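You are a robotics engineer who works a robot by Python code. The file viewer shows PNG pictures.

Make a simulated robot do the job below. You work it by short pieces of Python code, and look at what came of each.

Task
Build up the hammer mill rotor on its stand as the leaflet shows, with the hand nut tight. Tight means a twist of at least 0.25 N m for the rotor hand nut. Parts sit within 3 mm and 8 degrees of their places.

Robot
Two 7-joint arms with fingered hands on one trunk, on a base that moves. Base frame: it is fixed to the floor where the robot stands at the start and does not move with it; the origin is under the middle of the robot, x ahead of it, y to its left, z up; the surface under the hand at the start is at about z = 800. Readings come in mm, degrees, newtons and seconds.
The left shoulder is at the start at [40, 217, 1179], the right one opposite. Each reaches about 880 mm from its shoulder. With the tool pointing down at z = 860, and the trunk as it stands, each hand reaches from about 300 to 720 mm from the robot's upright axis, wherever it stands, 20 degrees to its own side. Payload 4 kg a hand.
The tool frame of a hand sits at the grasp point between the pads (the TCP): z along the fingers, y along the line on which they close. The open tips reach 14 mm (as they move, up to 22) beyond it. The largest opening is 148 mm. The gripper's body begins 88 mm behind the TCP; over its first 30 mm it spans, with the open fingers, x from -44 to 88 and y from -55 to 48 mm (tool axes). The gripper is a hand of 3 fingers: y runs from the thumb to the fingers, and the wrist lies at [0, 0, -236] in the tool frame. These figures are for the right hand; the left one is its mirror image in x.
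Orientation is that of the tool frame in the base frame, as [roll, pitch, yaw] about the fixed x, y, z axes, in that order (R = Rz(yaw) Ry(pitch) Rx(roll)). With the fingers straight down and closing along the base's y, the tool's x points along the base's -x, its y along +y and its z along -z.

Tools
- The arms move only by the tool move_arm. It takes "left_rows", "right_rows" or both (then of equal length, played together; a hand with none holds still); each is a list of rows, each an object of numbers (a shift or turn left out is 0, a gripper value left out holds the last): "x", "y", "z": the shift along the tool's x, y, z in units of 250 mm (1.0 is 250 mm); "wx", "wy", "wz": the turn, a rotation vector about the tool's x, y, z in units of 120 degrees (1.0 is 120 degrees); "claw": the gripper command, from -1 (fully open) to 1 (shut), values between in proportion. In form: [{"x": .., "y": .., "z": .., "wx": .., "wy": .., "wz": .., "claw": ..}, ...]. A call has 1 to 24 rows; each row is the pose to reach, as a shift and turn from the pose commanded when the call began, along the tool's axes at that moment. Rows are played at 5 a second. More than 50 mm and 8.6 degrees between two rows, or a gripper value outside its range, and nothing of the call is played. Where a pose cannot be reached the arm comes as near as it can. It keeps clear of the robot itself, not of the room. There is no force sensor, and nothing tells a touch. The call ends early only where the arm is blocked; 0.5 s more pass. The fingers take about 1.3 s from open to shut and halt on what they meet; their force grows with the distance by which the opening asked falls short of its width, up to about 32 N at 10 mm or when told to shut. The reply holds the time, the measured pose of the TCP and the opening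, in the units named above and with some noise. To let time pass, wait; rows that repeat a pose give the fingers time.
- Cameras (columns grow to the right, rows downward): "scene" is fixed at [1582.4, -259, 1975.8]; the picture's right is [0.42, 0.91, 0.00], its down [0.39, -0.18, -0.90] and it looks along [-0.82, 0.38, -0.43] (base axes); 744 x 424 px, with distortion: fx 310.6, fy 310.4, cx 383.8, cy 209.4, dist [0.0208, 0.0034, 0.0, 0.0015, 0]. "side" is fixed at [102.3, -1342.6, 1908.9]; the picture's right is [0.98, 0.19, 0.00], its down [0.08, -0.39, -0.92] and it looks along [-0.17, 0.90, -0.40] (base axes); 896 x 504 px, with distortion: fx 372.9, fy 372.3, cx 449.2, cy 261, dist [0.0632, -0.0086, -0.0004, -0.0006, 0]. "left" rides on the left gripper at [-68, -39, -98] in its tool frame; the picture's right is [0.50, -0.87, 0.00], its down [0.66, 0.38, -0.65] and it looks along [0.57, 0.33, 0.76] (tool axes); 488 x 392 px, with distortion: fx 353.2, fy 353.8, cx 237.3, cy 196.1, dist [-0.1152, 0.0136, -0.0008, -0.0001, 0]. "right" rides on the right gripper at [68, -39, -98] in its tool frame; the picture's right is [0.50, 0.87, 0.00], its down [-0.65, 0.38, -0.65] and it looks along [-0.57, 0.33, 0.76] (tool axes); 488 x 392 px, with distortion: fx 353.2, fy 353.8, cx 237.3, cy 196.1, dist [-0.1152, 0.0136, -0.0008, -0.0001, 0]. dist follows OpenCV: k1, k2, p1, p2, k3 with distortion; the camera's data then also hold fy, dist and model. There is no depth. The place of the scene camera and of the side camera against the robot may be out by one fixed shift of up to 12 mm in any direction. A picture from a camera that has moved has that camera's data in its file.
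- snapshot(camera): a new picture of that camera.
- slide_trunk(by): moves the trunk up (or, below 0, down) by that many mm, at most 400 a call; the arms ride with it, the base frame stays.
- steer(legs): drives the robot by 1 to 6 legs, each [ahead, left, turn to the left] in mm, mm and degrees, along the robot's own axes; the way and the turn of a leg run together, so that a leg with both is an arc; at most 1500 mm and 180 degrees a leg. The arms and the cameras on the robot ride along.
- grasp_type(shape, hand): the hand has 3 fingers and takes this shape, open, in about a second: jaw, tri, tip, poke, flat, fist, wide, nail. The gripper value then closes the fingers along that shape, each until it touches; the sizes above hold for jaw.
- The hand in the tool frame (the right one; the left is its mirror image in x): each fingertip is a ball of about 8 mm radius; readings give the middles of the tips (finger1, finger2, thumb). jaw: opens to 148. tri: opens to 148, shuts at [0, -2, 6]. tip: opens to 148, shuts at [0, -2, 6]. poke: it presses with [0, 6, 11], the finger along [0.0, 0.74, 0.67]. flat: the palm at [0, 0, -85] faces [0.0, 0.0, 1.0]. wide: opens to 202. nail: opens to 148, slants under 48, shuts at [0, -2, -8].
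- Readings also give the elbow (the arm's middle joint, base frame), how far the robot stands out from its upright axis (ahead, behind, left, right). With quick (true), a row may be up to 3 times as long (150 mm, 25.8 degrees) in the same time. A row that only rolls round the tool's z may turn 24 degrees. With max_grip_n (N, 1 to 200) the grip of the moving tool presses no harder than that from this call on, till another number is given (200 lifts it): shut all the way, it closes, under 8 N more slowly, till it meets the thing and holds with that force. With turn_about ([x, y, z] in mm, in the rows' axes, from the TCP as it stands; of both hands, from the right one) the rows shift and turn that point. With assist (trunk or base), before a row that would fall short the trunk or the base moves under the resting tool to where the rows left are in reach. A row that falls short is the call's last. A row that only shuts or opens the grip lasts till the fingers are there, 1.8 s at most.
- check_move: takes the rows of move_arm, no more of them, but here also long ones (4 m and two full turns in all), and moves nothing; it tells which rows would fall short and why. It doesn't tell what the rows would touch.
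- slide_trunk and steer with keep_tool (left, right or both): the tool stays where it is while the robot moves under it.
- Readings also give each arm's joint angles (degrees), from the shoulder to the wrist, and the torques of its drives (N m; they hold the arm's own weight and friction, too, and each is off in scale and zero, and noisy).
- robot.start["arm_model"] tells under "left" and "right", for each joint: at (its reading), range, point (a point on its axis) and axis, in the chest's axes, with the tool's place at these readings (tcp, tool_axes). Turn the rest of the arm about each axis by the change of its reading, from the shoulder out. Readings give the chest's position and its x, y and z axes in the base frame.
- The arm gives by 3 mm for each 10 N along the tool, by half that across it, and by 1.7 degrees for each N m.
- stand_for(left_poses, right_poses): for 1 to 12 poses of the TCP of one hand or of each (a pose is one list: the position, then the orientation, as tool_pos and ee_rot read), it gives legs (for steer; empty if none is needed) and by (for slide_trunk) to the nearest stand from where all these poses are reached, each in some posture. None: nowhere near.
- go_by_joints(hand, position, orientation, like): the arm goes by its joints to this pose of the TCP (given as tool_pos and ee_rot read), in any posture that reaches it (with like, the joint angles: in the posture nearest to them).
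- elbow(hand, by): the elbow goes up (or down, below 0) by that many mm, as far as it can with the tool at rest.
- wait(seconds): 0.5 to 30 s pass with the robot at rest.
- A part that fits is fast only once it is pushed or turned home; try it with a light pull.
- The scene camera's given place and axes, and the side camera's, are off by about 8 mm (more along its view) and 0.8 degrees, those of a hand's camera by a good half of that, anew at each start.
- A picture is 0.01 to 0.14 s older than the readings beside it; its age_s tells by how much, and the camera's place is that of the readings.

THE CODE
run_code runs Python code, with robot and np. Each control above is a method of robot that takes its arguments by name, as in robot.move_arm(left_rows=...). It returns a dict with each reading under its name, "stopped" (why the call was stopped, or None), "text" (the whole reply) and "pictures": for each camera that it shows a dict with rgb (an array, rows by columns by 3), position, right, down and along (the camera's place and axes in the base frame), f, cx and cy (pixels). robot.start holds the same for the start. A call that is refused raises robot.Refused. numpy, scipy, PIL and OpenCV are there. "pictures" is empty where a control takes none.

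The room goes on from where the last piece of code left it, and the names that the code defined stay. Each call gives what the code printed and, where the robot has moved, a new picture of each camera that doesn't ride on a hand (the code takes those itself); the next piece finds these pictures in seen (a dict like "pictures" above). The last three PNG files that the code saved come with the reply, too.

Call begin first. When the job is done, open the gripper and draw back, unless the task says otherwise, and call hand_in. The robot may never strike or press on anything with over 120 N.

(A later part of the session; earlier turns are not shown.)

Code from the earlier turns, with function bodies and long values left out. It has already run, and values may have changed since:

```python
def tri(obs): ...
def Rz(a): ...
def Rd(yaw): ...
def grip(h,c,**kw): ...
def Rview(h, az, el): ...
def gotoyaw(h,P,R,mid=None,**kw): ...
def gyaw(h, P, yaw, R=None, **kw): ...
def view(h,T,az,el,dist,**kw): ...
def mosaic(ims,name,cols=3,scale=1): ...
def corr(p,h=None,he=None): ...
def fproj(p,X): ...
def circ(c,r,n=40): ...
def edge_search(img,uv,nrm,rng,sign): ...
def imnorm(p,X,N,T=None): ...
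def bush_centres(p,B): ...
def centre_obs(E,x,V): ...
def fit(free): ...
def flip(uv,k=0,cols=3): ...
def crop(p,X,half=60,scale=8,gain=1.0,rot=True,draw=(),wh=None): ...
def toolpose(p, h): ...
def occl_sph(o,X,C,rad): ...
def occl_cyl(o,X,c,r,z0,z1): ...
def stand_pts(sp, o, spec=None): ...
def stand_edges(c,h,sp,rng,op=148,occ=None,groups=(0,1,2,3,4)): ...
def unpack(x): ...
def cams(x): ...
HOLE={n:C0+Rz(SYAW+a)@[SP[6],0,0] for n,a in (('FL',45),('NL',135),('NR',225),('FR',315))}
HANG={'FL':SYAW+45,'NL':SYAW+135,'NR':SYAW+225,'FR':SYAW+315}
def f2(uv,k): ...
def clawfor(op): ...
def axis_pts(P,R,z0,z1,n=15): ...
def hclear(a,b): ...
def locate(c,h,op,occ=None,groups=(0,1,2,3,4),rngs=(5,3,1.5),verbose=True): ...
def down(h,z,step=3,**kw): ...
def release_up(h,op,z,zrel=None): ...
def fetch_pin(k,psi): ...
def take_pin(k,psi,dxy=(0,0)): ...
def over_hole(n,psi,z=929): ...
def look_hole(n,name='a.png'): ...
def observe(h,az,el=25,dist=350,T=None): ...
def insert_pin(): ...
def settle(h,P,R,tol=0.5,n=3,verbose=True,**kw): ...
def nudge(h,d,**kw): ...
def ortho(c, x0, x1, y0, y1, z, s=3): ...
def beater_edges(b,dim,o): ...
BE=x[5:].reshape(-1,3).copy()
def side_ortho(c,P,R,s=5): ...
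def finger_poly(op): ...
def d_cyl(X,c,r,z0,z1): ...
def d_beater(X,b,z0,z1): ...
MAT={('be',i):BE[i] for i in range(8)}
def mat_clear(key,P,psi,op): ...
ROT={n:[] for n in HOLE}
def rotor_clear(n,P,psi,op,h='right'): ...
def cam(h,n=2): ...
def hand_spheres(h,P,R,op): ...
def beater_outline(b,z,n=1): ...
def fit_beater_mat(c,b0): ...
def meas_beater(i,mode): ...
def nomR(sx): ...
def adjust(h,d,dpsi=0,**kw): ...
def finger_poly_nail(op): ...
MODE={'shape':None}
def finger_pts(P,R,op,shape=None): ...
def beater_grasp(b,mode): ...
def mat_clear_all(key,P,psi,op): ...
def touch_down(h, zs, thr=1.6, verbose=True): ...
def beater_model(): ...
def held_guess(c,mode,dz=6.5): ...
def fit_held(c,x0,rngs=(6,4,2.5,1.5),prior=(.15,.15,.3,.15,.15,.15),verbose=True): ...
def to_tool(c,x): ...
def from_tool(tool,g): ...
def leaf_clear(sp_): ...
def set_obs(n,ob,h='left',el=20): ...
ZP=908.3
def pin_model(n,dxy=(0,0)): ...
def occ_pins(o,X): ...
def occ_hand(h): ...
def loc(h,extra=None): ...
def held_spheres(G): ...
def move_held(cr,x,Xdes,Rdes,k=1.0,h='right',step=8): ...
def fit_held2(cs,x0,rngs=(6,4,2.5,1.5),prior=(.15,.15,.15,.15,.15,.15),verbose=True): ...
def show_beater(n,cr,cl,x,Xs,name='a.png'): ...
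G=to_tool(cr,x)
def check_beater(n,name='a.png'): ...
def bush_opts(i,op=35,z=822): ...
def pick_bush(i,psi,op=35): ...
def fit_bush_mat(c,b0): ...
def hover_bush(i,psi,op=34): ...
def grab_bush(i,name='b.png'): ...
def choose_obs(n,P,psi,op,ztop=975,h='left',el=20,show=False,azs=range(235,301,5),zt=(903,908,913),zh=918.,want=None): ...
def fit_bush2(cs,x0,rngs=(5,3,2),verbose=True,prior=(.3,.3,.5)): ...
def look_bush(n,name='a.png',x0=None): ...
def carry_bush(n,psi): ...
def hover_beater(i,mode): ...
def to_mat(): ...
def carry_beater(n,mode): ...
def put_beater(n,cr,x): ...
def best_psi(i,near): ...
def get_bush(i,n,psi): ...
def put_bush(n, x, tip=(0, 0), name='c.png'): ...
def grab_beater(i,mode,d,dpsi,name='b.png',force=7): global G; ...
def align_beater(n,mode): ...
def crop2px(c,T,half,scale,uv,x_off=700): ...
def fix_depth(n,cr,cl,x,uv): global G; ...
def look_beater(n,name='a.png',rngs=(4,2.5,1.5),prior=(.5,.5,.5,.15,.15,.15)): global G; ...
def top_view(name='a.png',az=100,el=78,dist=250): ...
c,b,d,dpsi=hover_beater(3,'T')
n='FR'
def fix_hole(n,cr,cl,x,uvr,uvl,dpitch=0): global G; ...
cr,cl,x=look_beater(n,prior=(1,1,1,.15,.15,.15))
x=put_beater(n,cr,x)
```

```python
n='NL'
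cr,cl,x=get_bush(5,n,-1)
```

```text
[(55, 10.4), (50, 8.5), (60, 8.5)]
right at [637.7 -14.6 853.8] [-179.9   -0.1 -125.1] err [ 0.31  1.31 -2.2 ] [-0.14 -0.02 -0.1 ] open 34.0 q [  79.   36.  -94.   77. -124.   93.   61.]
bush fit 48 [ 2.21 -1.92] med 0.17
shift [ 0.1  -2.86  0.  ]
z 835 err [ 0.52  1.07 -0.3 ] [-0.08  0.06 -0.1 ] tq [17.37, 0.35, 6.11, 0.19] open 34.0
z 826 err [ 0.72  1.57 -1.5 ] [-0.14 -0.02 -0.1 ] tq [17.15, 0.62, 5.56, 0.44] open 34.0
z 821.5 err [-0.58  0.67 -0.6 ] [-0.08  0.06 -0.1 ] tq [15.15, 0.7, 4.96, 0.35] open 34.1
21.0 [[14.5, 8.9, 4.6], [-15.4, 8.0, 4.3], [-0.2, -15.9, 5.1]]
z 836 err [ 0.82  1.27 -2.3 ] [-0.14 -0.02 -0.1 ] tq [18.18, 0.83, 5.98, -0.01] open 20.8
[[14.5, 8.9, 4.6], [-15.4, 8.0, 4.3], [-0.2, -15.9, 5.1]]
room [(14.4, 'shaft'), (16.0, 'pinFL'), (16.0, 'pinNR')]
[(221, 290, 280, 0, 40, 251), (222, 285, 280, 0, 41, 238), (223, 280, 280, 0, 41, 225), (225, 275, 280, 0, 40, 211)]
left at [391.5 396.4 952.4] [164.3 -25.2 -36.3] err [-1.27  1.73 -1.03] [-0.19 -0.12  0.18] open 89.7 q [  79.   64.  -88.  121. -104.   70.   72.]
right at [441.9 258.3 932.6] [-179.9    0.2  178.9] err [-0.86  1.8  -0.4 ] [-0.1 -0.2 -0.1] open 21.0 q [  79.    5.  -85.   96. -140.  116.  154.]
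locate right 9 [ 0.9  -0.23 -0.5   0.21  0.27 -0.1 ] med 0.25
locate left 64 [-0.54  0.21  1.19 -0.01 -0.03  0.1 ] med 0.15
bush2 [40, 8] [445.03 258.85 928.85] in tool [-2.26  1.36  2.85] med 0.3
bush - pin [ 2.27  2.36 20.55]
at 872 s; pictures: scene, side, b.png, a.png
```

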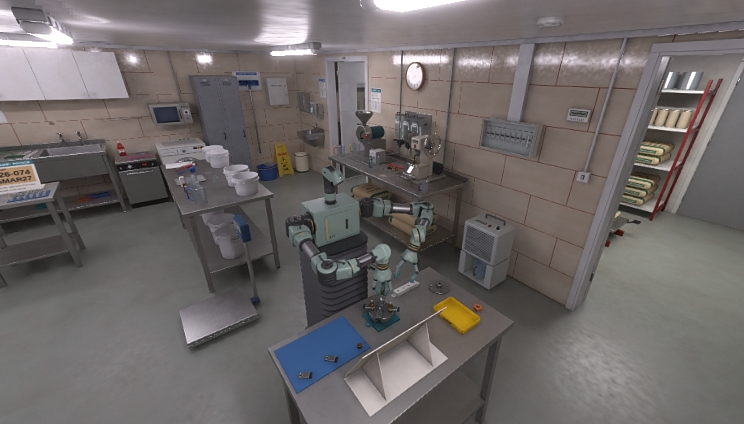

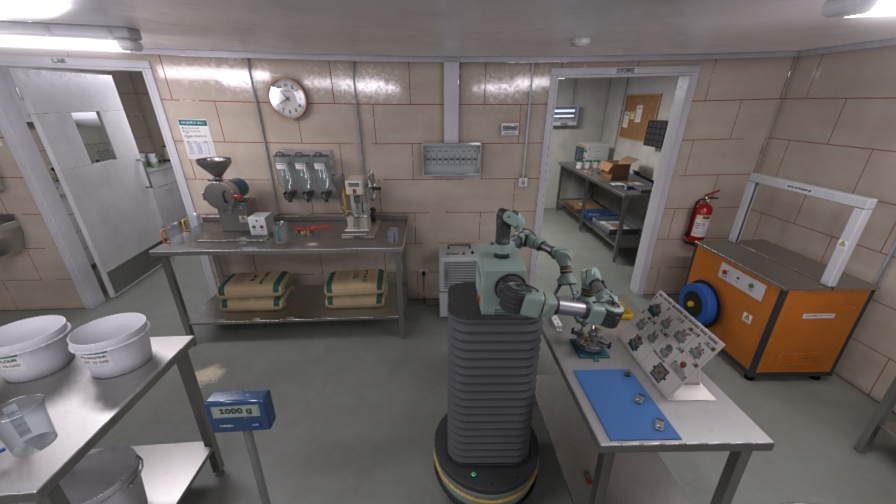

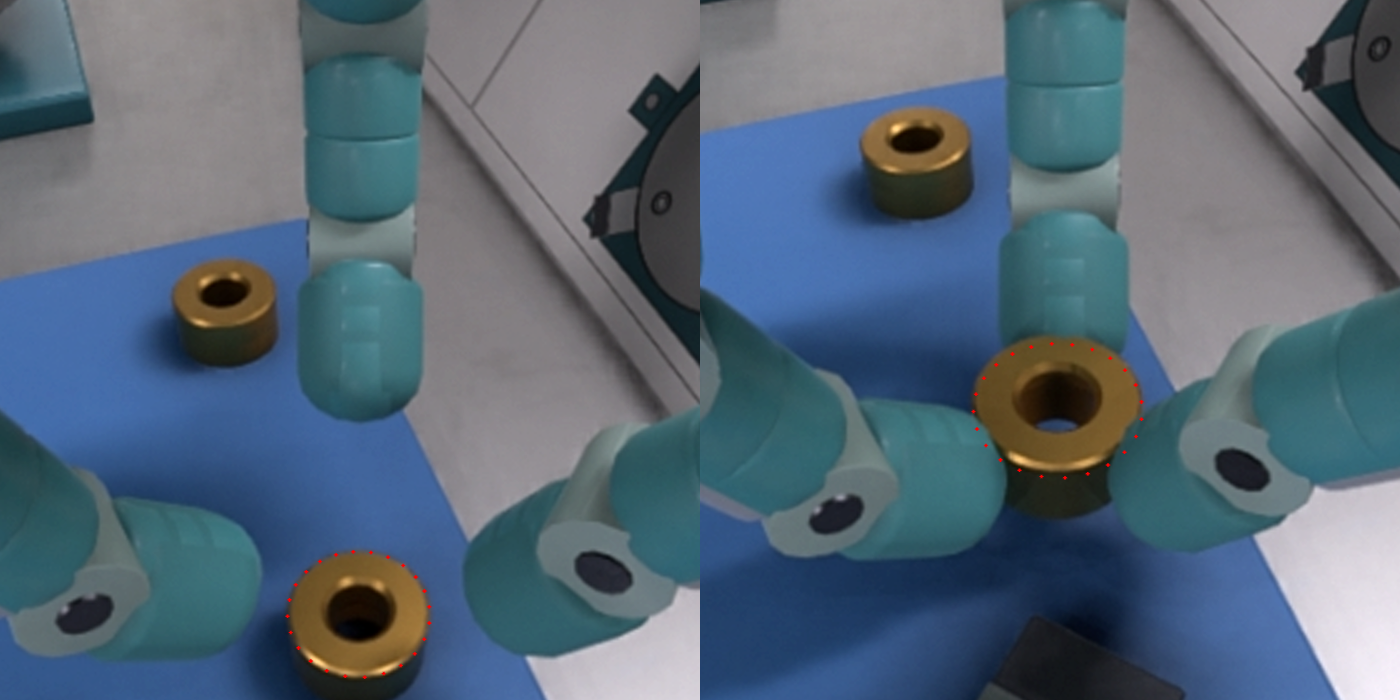

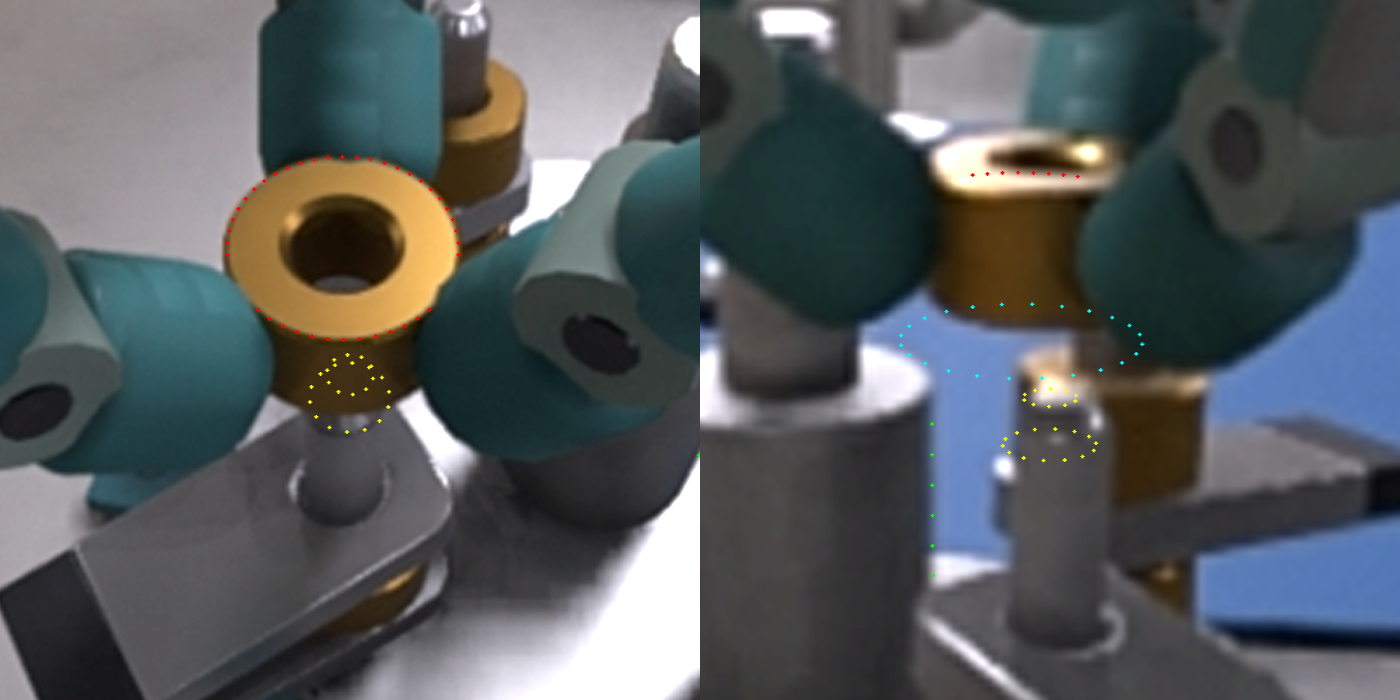

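```python
T=np.r_[HOLE[n][:2],min(x[2]-5,ZP+5)]
X,e=tri([(cr,crop2px(cr,T,100,3.5,(342,248),0)),(cl,crop2px(cl,T,43.75,8,(1050,160)))]); print(X-HOLE[n]-[0,0,ZP],e)
cr,cl,x=look_bush(n,x0=X)
```

```text
[-0.46  0.74 24.44] [array([-0.4,  1.3]), array([-0.5, -0.4])]
locate right 6 [ 1.67 -0.99 -0.31  0.09  0.08  0.03] med 0.31
locate left 65 [-0.46  0.19  1.12 -0.   -0.04  0.13] med 0.16
bush2 [26, 31] [442.38 257.48 933.  ] in tool [ 0.1  -0.24 -1.66] med 0.6
bush - pin [-0.38  0.98 24.7 ]
at 873 s; pictures: scene, side, a.png
```

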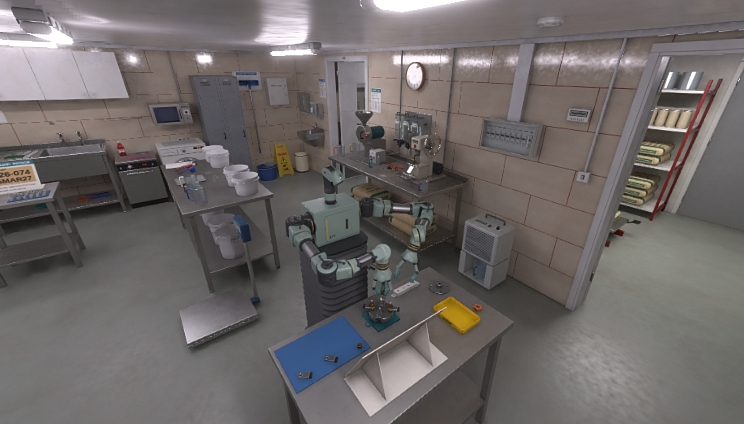

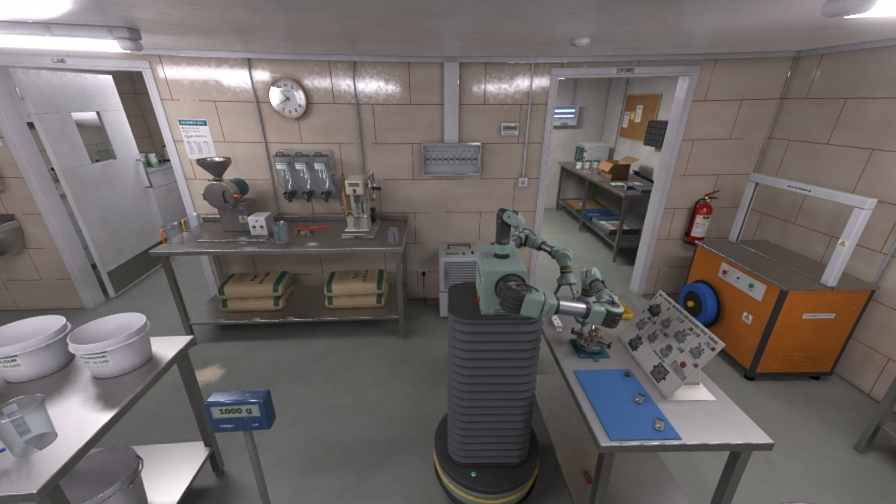

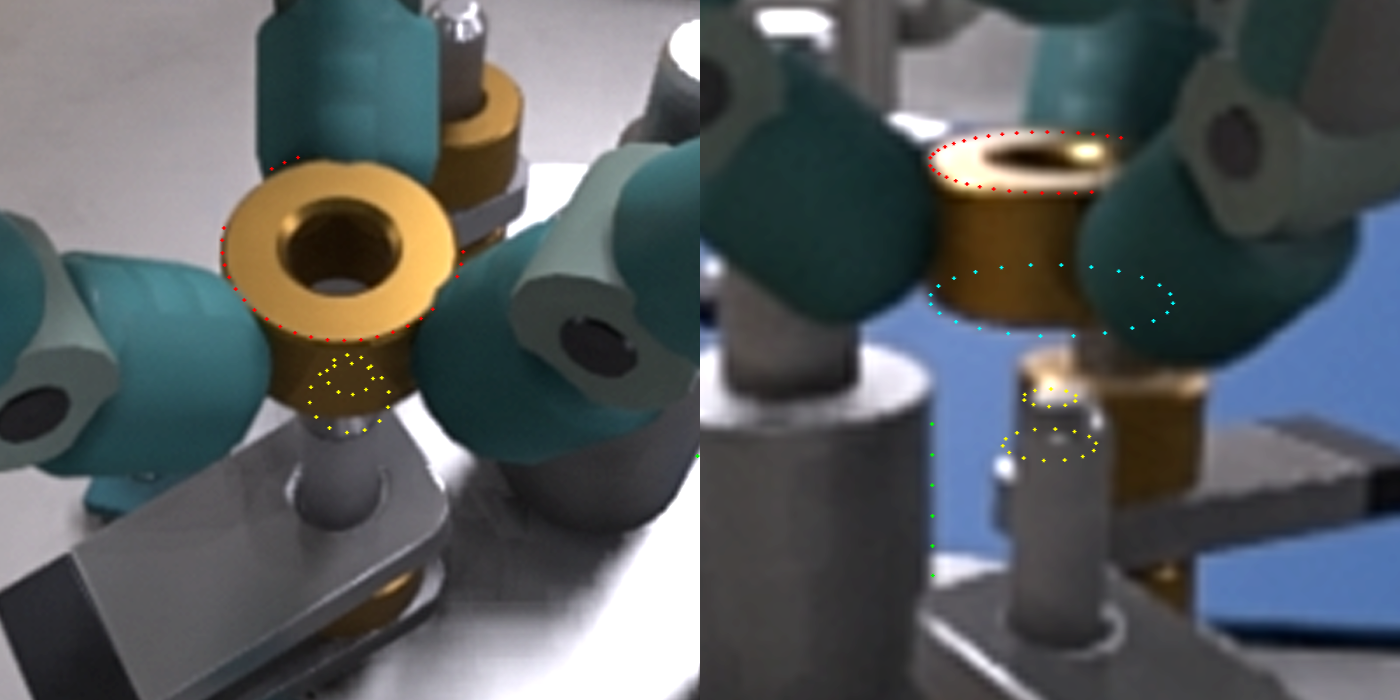

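```python
put_bush(n,x,tip=(-1.2,0.1)); print(ROT)
```

```text
922 [-0.64  0.88 -0.6 ] 15.87 | 917 [-0.24  1.48 -0.1 ] 16.31 | 912 [-1.74  1.08 -1.7 ] 16.04 | 906 [-0.99  1.71 -0.7 ] 16.29 | 898.3 [-1.6   1.12  0.2 ] 16.25 | 895.9 [-0.53 -0.47  0.5 ] 15.24 | locate left 59 [-0.54  0.03  1.7   0.02 -0.01  0.14] med 0.31
{'FL': ['bu', 'be', 'bu'], 'NL': ['be', 'bu', 'be', 'bu'], 'NR': ['bu', 'be', 'bu'], 'FR': ['be', 'bu', 'be']}
at 883 s; pictures: scene, side, c.png
```

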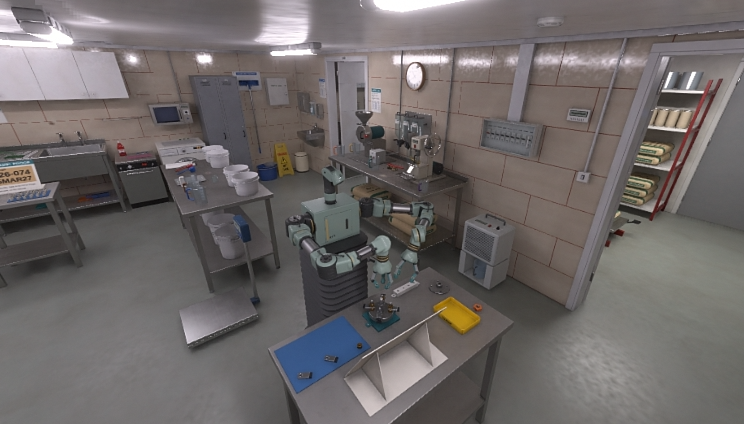

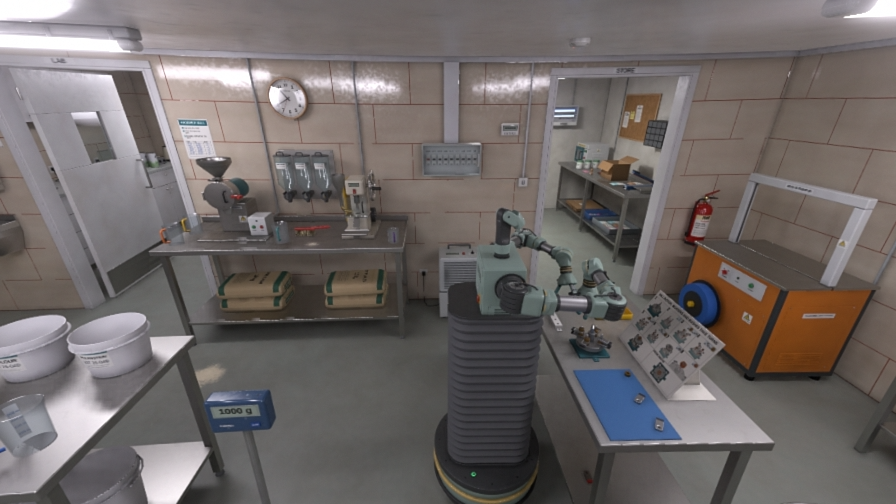

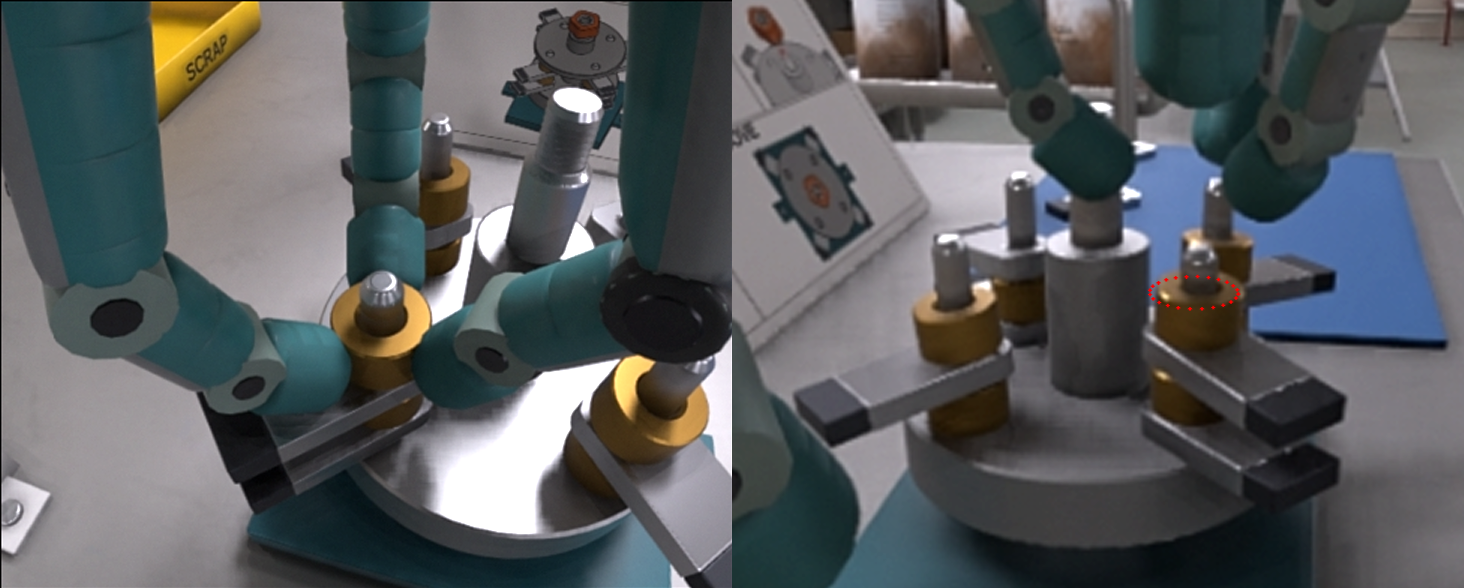

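```python
n='FR'
cr,cl,x=get_bush(7,n,179)
```

```text
[(0, 63.1), (5, 62.3), (10, 62.1)]
right at [612.1  69.1 854.2] [-179.8    0.   -59.9] err [-0.88  0.25 -1.8 ] [ 0.1  -0.17  0.1 ] open 34.9 q [  83.   27. -102.   79. -119.   88.   10.]
bush fit 48 [ 1.55 -1.53] med 0.18
shift [ 2.71 -1.8   0.  ]
z 835 err [ 1.01  1.75 -0.6 ] [ 0.1  -0.17  0.1 ] tq [18.01, 0.62, 5.65, -0.01] open 34.9
z 826 err [-0.39  0.35 -0.3 ] [ 0.1  -0.17  0.1 ] tq [17.82, 0.18, 5.34, -0.3] open 34.9
z 821.5 err [2.01 1.55 0.5 ] [ 0.15 -0.26  0.1 ] tq [17.96, -0.16, 5.46, 0.24] open 34.9
21.9 [[14.8, 8.0, 5.3], [-16.1, 7.8, 4.9], [0.7, -17.4, 4.3]]
z 836 err [ 0.41  1.55 -1.2 ] [ 0.15 -0.26  0.1 ] tq [18.83, -0.01, 6.01, -0.14] open 21.9
[[14.8, 8.0, 5.3], [-15.3, 9.1, 5.3], [0.7, -17.4, 4.3]]
room [(14.4, 'shaft'), (16.0, 'pinFL'), (16.0, 'pinNR')]
[(300, 295, 280, 2, 37, 188), (315, 300, 295, 2, 54, 210), (316, 290, 295, 2, 47, 182), (336, 250, 295, 2, 40, 70)]
left at [459.6 342.  953.4] [164.1 -25.  -31.4] err [-1.26  0.17 -0.03] [-0.23  0.13 -0.  ] open 89.7 q [  80.   51.  -87.  114. -109.   70.   84.]
right at [522.8 210.2 932.8] [-179.9    0.    -1. ] err [ 0.09  1.66 -0.2 ] [ 0.1 -0.  -0. ] open 21.8 q [  94.   12. -104.   88. -113.   91.  -29.]
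locate right 16 [ 0.44 -0.76 -0.56  0.06  0.01  0.04] med 0.1
locate left 43 [-1.12 -0.35  1.68 -0.02 -0.07  0.09] med 0.2
bush2 [28, 23] [523.46 208.39 932.79] in tool [-0.71  0.28  0.46] med 0.32
bush - pin [ 0.75 -0.15 24.49]
at 905 s; pictures: scene, side, b.png, a.png
```

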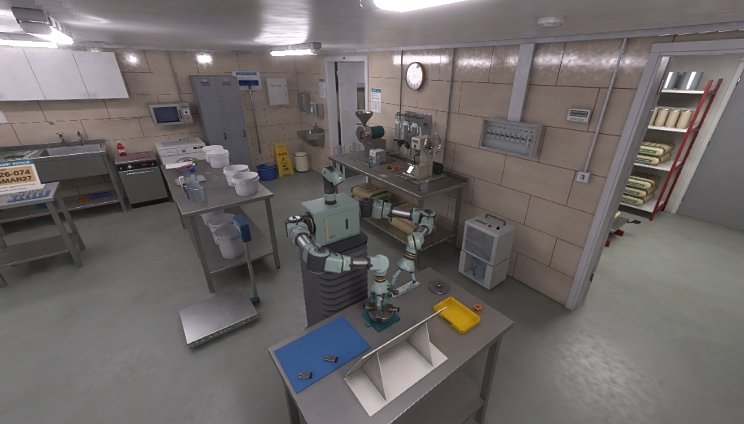

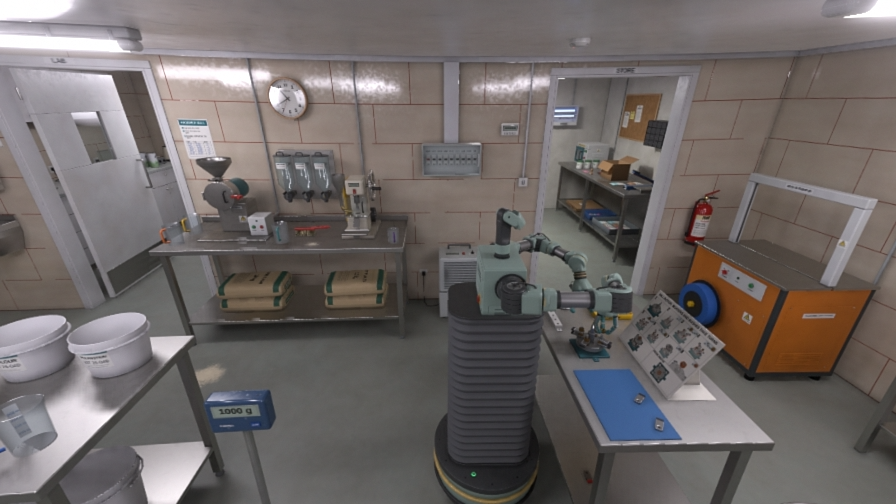

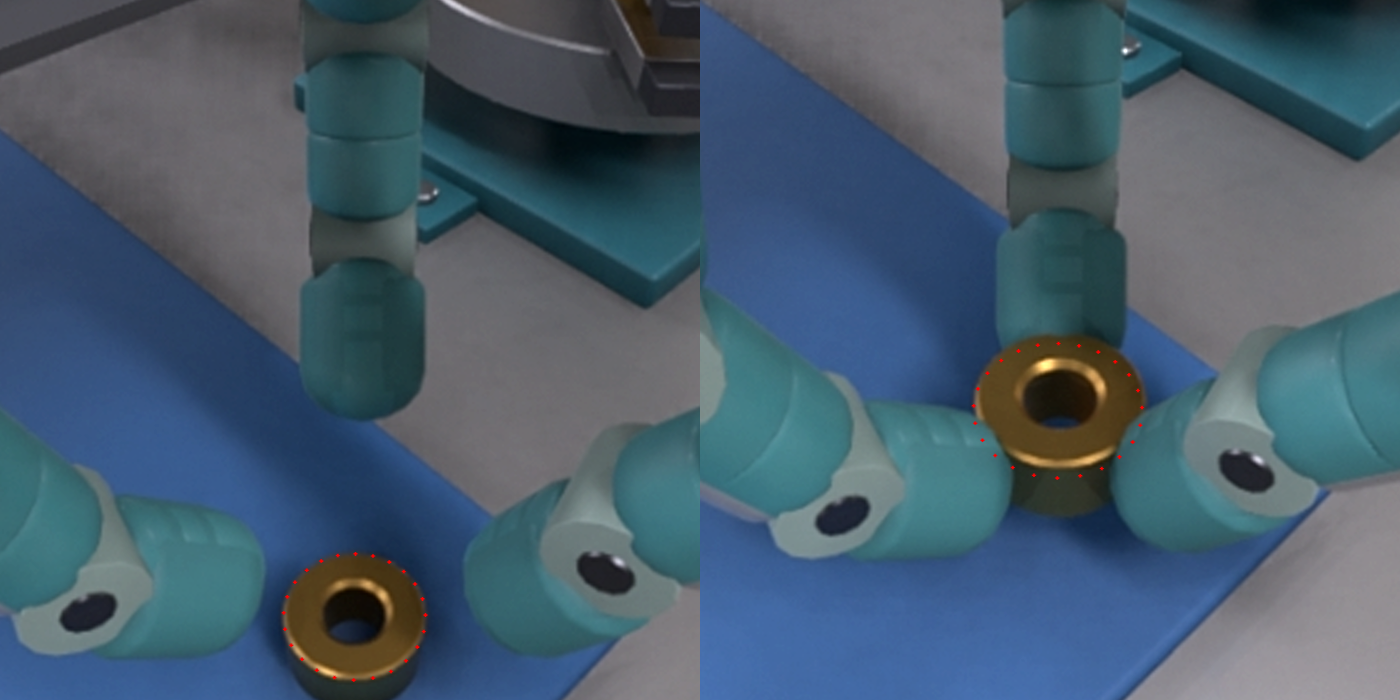

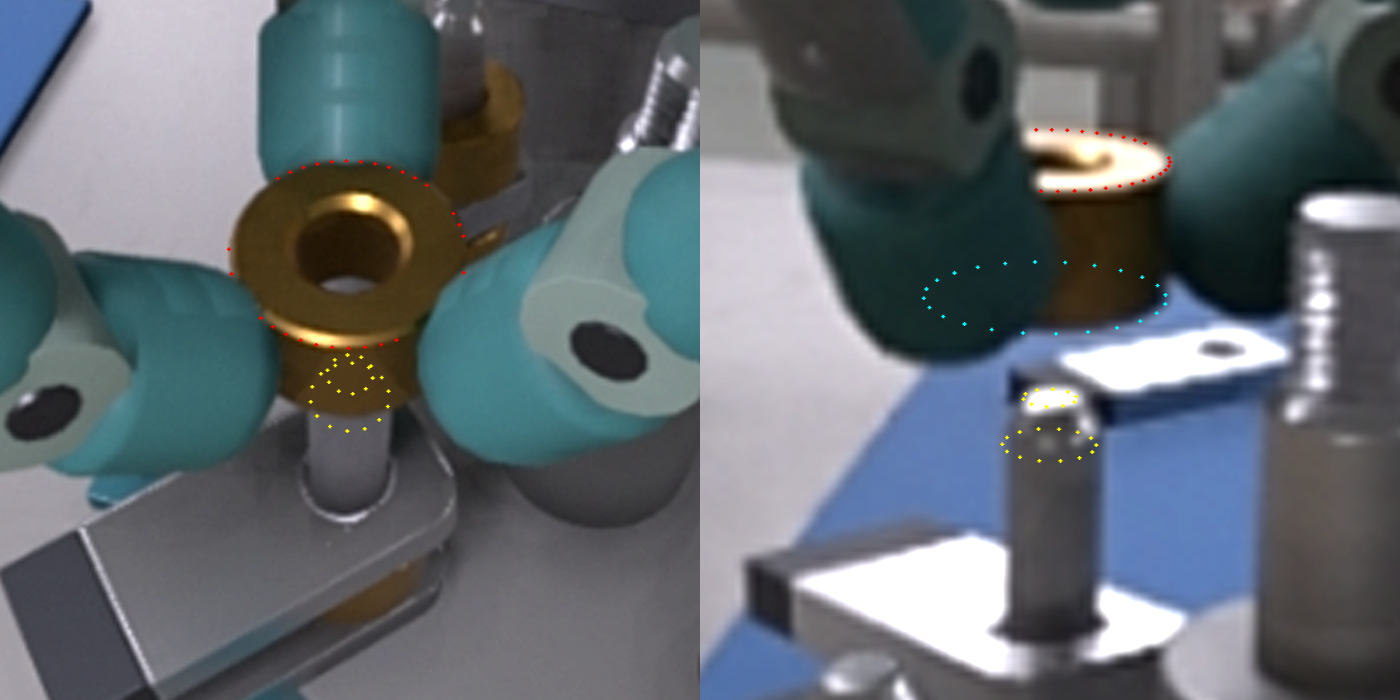

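```python
put_bush(n,x,tip=(-0.2,0.0)); print(ROT)
print(BE, MAT.keys())
print([ (i,m,beater_grasp(BE[i],m)) for i in (1,2) for m in 'TF'])
for i in (1,2):
  for m in 'TF':
    MODE['shape']='nail'; P,psi=beater_grasp(BE[i],m); P[2]=806; print(i,m,mat_clear_all(('be',i),P,psi,47))
```

```text
922 [ 0.94 -0.59 -0.61] 17.92 | 917 [0.24 1.61 0.59] 17.56 | 912 [0.24 0.41 0.19] 17.12 | 906 [-0.64  1.31 -1.31] 17.52 | 898.3 [-0.45  0.31 -0.51] 17.21 | 895.9 [-0.26 -0.59  0.39] 16.59 | locate left 42 [-1.03 -0.43  2.03 -0.02 -0.08  0.09] med 0.21
{'FL': ['bu', 'be', 'bu'], 'NL': ['be', 'bu', 'be', 'bu'], 'NR': ['bu', 'be', 'bu'], 'FR': ['be', 'bu', 'be', 'bu']}
[[ 563.69   34.63 -105.26]
 [ 616.34  -83.62   56.17]
 [ 655.96 -205.98   71.58]
 [ 600.87 -179.9   102.18]
 [ 521.78 -245.46   12.53]
 [ 512.9  -153.2   142.46]
 [ 485.92  -63.84   -3.48]
 [ 492.56   42.15  156.08]] dict_keys([('be', 1), ('be', 2)])
[(1, 'T', (array([633.21, -58.45,   0.  ]), np.float64(146.16839833854084))), (1, 'F', (array([633.21, -58.45,   0.  ]), np.float64(266.16839833854084))), (2, 'T', (array([ 665.54, -177.23,    0.  ]), np.float64(161.5768081661779))), (2, 'F', (array([ 665.54, -177.23,    0.  ]), np.float64(281.5768081661779)))]
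1 T []
1 F []
2 T []
2 F []
at 915 s; pictures: scene, side, c.png
```

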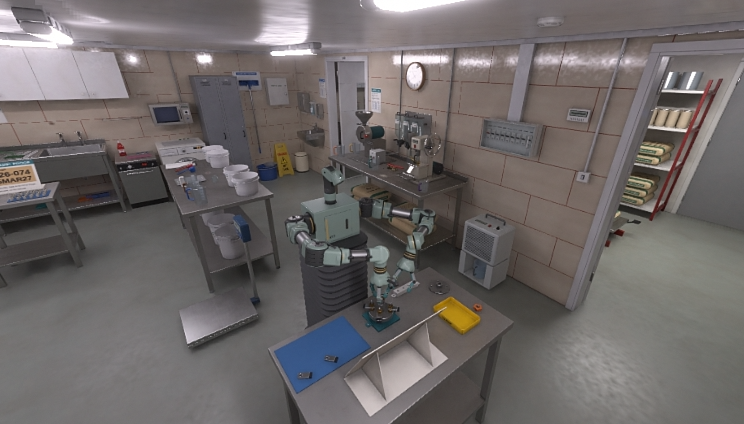

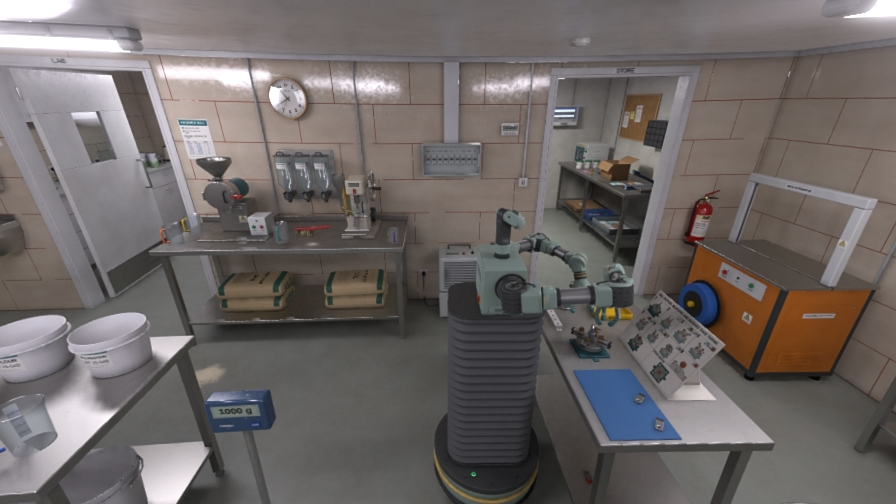

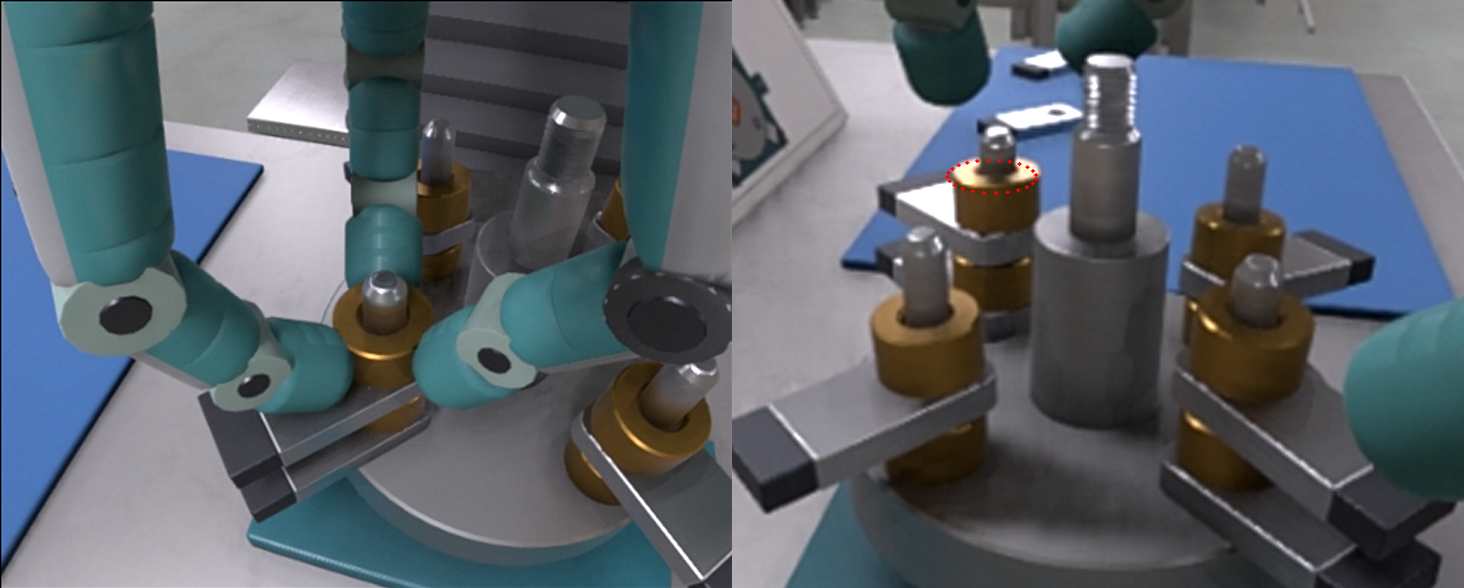

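```python
i,mode,n=1,'F','NR'
to_mat(); c,b,d,dpsi=hover_beater(i,mode); print(b,d,dpsi)
```

```text
room []
right at [633.3 -57.1 838.6] [179.9   0.   86.2] err [ 0.09  1.35 -1.4 ] [-0.01 -0.1   0.03] open 47.7 q [  89.   39. -117.   79. -106.   74. -146.]
beater fit 24 [ 0.87 -0.14 -0.12] med 0.21
shift [ 0.05 -1.11  0.  ] turn -0.14502965247743305
[617.21 -83.77  56.05] [ 0.05 -1.11  0.  ] -0.14502965247743305
at 924 s; pictures: scene, side
```

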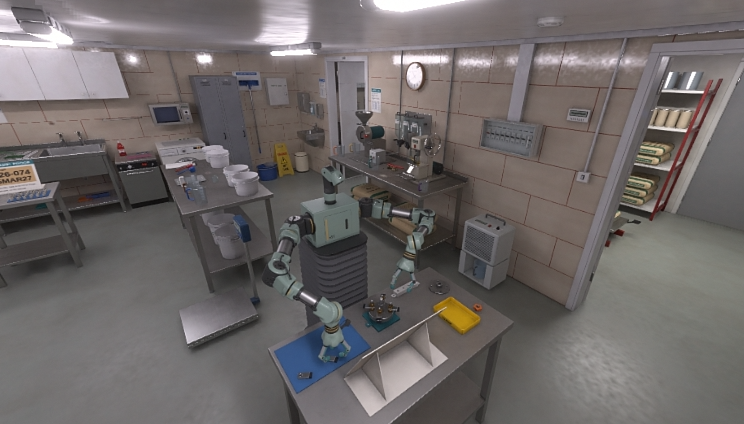

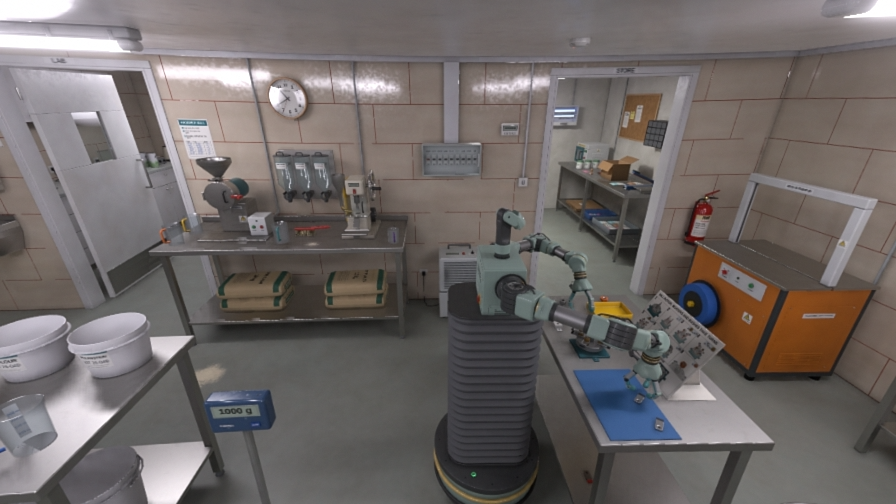

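```python
grab_beater(i,mode,d,dpsi,force=5)
cr,cl,x=align_beater(n,mode)
```

```text
z 818 ez -1.8 [16.59, 0.31, 5.76, -1.28]
z 810 ez -1.5 [16.62, -0.31, 4.94, -0.97]
z 806.5 ez 1.1 [16.53, -0.39, 5.67, -0.62]
z 804.0 ez 2.4 [14.72, -0.07, 4.59, -0.31]
33.4 [[20.0, 11.7, -7.7], [-20.5, 11.2, -8.1], [0.1, -24.1, -7.9]]
held 74 [615.76 -85.28 813.71   0.99  -0.03 417.12] in tool [-28.58 -16.06  -8.23] med 0.34
z 819 err [ 0.74  1.76 -0.3 ] [-0.01 -0.1   0.18] tq [17.72, 0.82, 5.72, -1.02] open 24.9
24.6 [[14.4, 8.3, -9.9], [-16.9, 9.5, -7.0], [-0.1, -23.5, -8.3]]
held 55 [613.91 -87.88 820.97   3.08  -3.71  52.19] in tool [-30.4  -18.32  -2.89] med 0.46
room [(27.8, 'buFR'), (27.8, 'buNL'), (33.5, 'beFR')]
[(256, 275, 280, 0, 59, 191), (257, 260, 295, 0, 83, 154), (260, 280, 280, 0, 54, 204), (261, 265, 295, 0, 81, 167)]
left at [445.8 339.9 953. ] [164.1 -25.3 -51.4] err [-0.43  0.95 -0.43] [-0.4   0.01 -0.  ] open 89.7 q [ 82.  49. -90. 108. -98.  75.  56.]
right at [442.3 167.8 925.1] [180.   -0.3 -90.6] err [-0.87  1.24 -0.9 ] [-0.3   0.    0.36] open 24.2 q [  85.   19.  -94.  111. -130.  105.   72.]
locate right 19 [ 0.72 -0.41  0.2  -0.06 -0.01  0.26] med 0.17
locate left 43 [-0.38  0.55  0.9  -0.06  0.    0.08] med 0.13
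held2 [53, 60] [ 461.55  197.31  927.19    1.93   -4.41 -125.22] in tool [-31.29 -18.6   -1.68] med 0.62
hole - pin [ 2.79  4.77 18.89] yaw err -4.265065484192348
move [-0.45 -5.88 -7.32] [ 4.04 -0.67  4.19]
locate right 22 [ 0.42 -0.78  0.04 -0.01 -0.01  0.11] med 0.13
locate left 43 [-0.25  0.71  0.36 -0.06 -0.03  0.01] med 0.13
held2 [53, 70] [ 459.07  191.46  921.96   -0.99   -0.95 -120.9 ] in tool [-30.78 -18.98  -2.22] med 0.62
hole - pin [ 0.32 -1.09 13.66] yaw err 0.06336492887078293
at 944 s; pictures: scene, side, b.png, a.png
```

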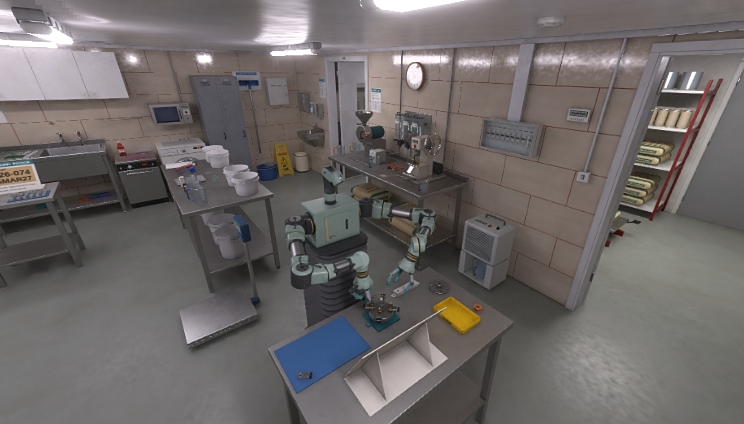

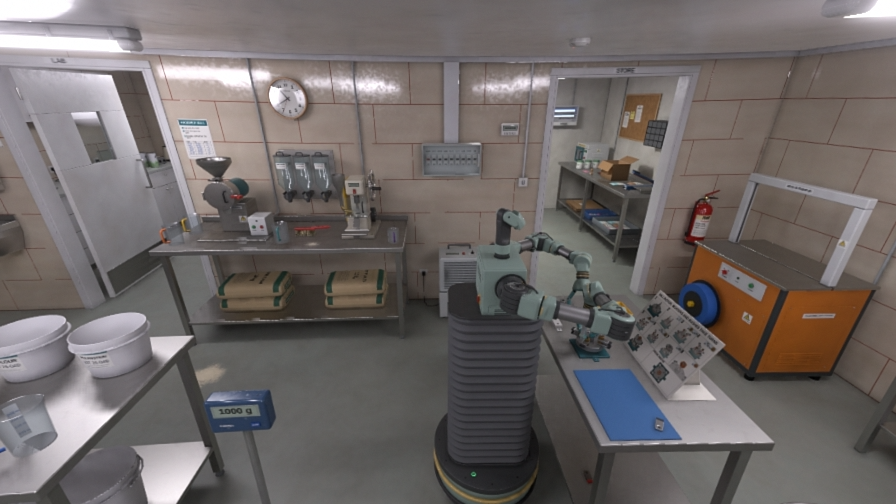

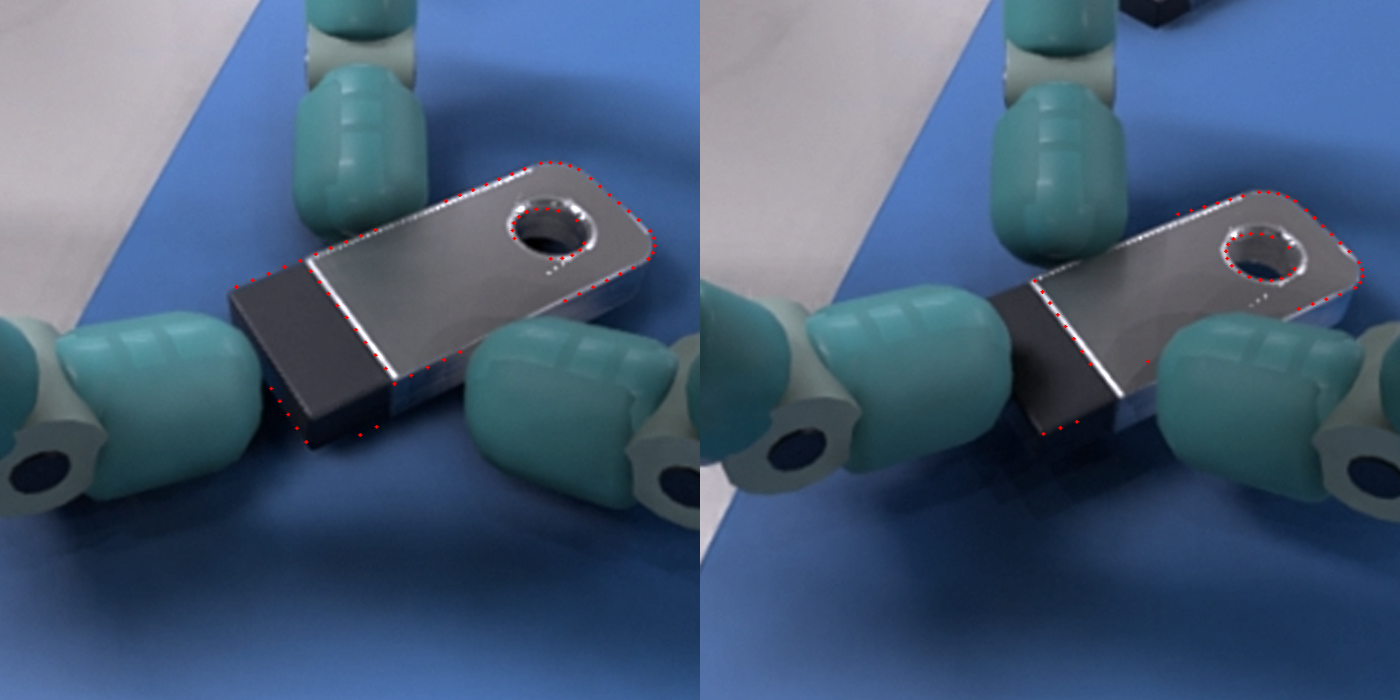

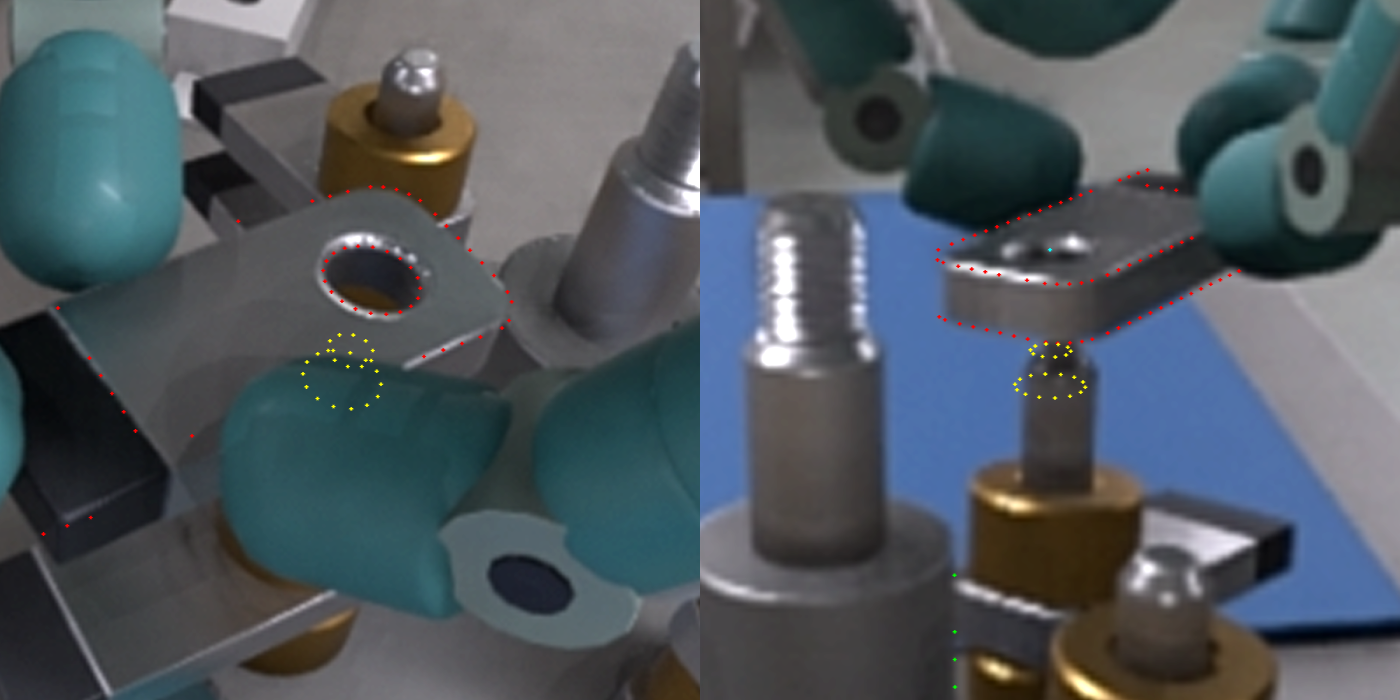

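```python
x=np.array(x); x[0]+=1.3; x[1]+=0.9
x=put_beater(n,cr,x); print(ROT)
```

```text
z 912.4130798911144 err [ 0.87 -0.34 -0.31] [-0.22  0.04  0.05] tq [15.83, -0.87, 6.36, -0.04] open 24.1
z 907.7136635500808 err [-0.33 -0.14 -0.71] [-0.22  0.04  0.05] tq [15.64, 0.3, 6.59, 0.9] open 24.1
z 903.0142472090473 err [-0.43  0.96 -1.71] [-0.22  0.04  0.05] tq [15.66, 0.06, 6.47, 0.44] open 24.1
locate right 28 [ 0.57 -0.42  0.95 -0.07  0.    0.08] med 0.12
locate left 41 [-0.41  0.62  0.09 -0.08 -0.    0.01] med 0.11
held2 [42, 64] [ 458.43  191.74  905.14   -2.63   -2.55 -119.92] in tool [-30.66 -18.65  -2.41] med 0.56
hole - pin [-0.32 -0.81 -3.16] yaw err 1.039905135739673
z 898.1288850175328 err [-0.93  0.86 -1.03] [-0.22  0.04  0.05] tq [15.48, -0.54, 6.85, 0.88] open 24.1
z 894.8719768898563 err [ 0.17  1.56 -1.47] [-0.22  0.04  0.05] tq [15.19, 0.17, 6.24, 0.45] open 24.1
locate right 32 [ 0.34 -0.91 -0.29  0.07  0.12  0.11] med 0.14
locate left 43 [-0.4   0.66  0.71 -0.06  0.02  0.03] med 0.14
held2 [51, 85] [457.84 191.48 897.06  -1.78   7.63 243.29] in tool [-28.7  -17.24  18.57] med 0.59
top z 897.0559867593045 nominal 895.3
hole - pin [ -0.91  -1.07 -11.24] yaw err 4.246026102532198
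{'FL': ['bu', 'be', 'bu'], 'NL': ['be', 'bu', 'be', 'bu'], 'NR': ['bu', 'be', 'bu', 'be'], 'FR': ['be', 'bu', 'be', 'bu']}
at 954 s; pictures: scene, side, a.png, c.png
```

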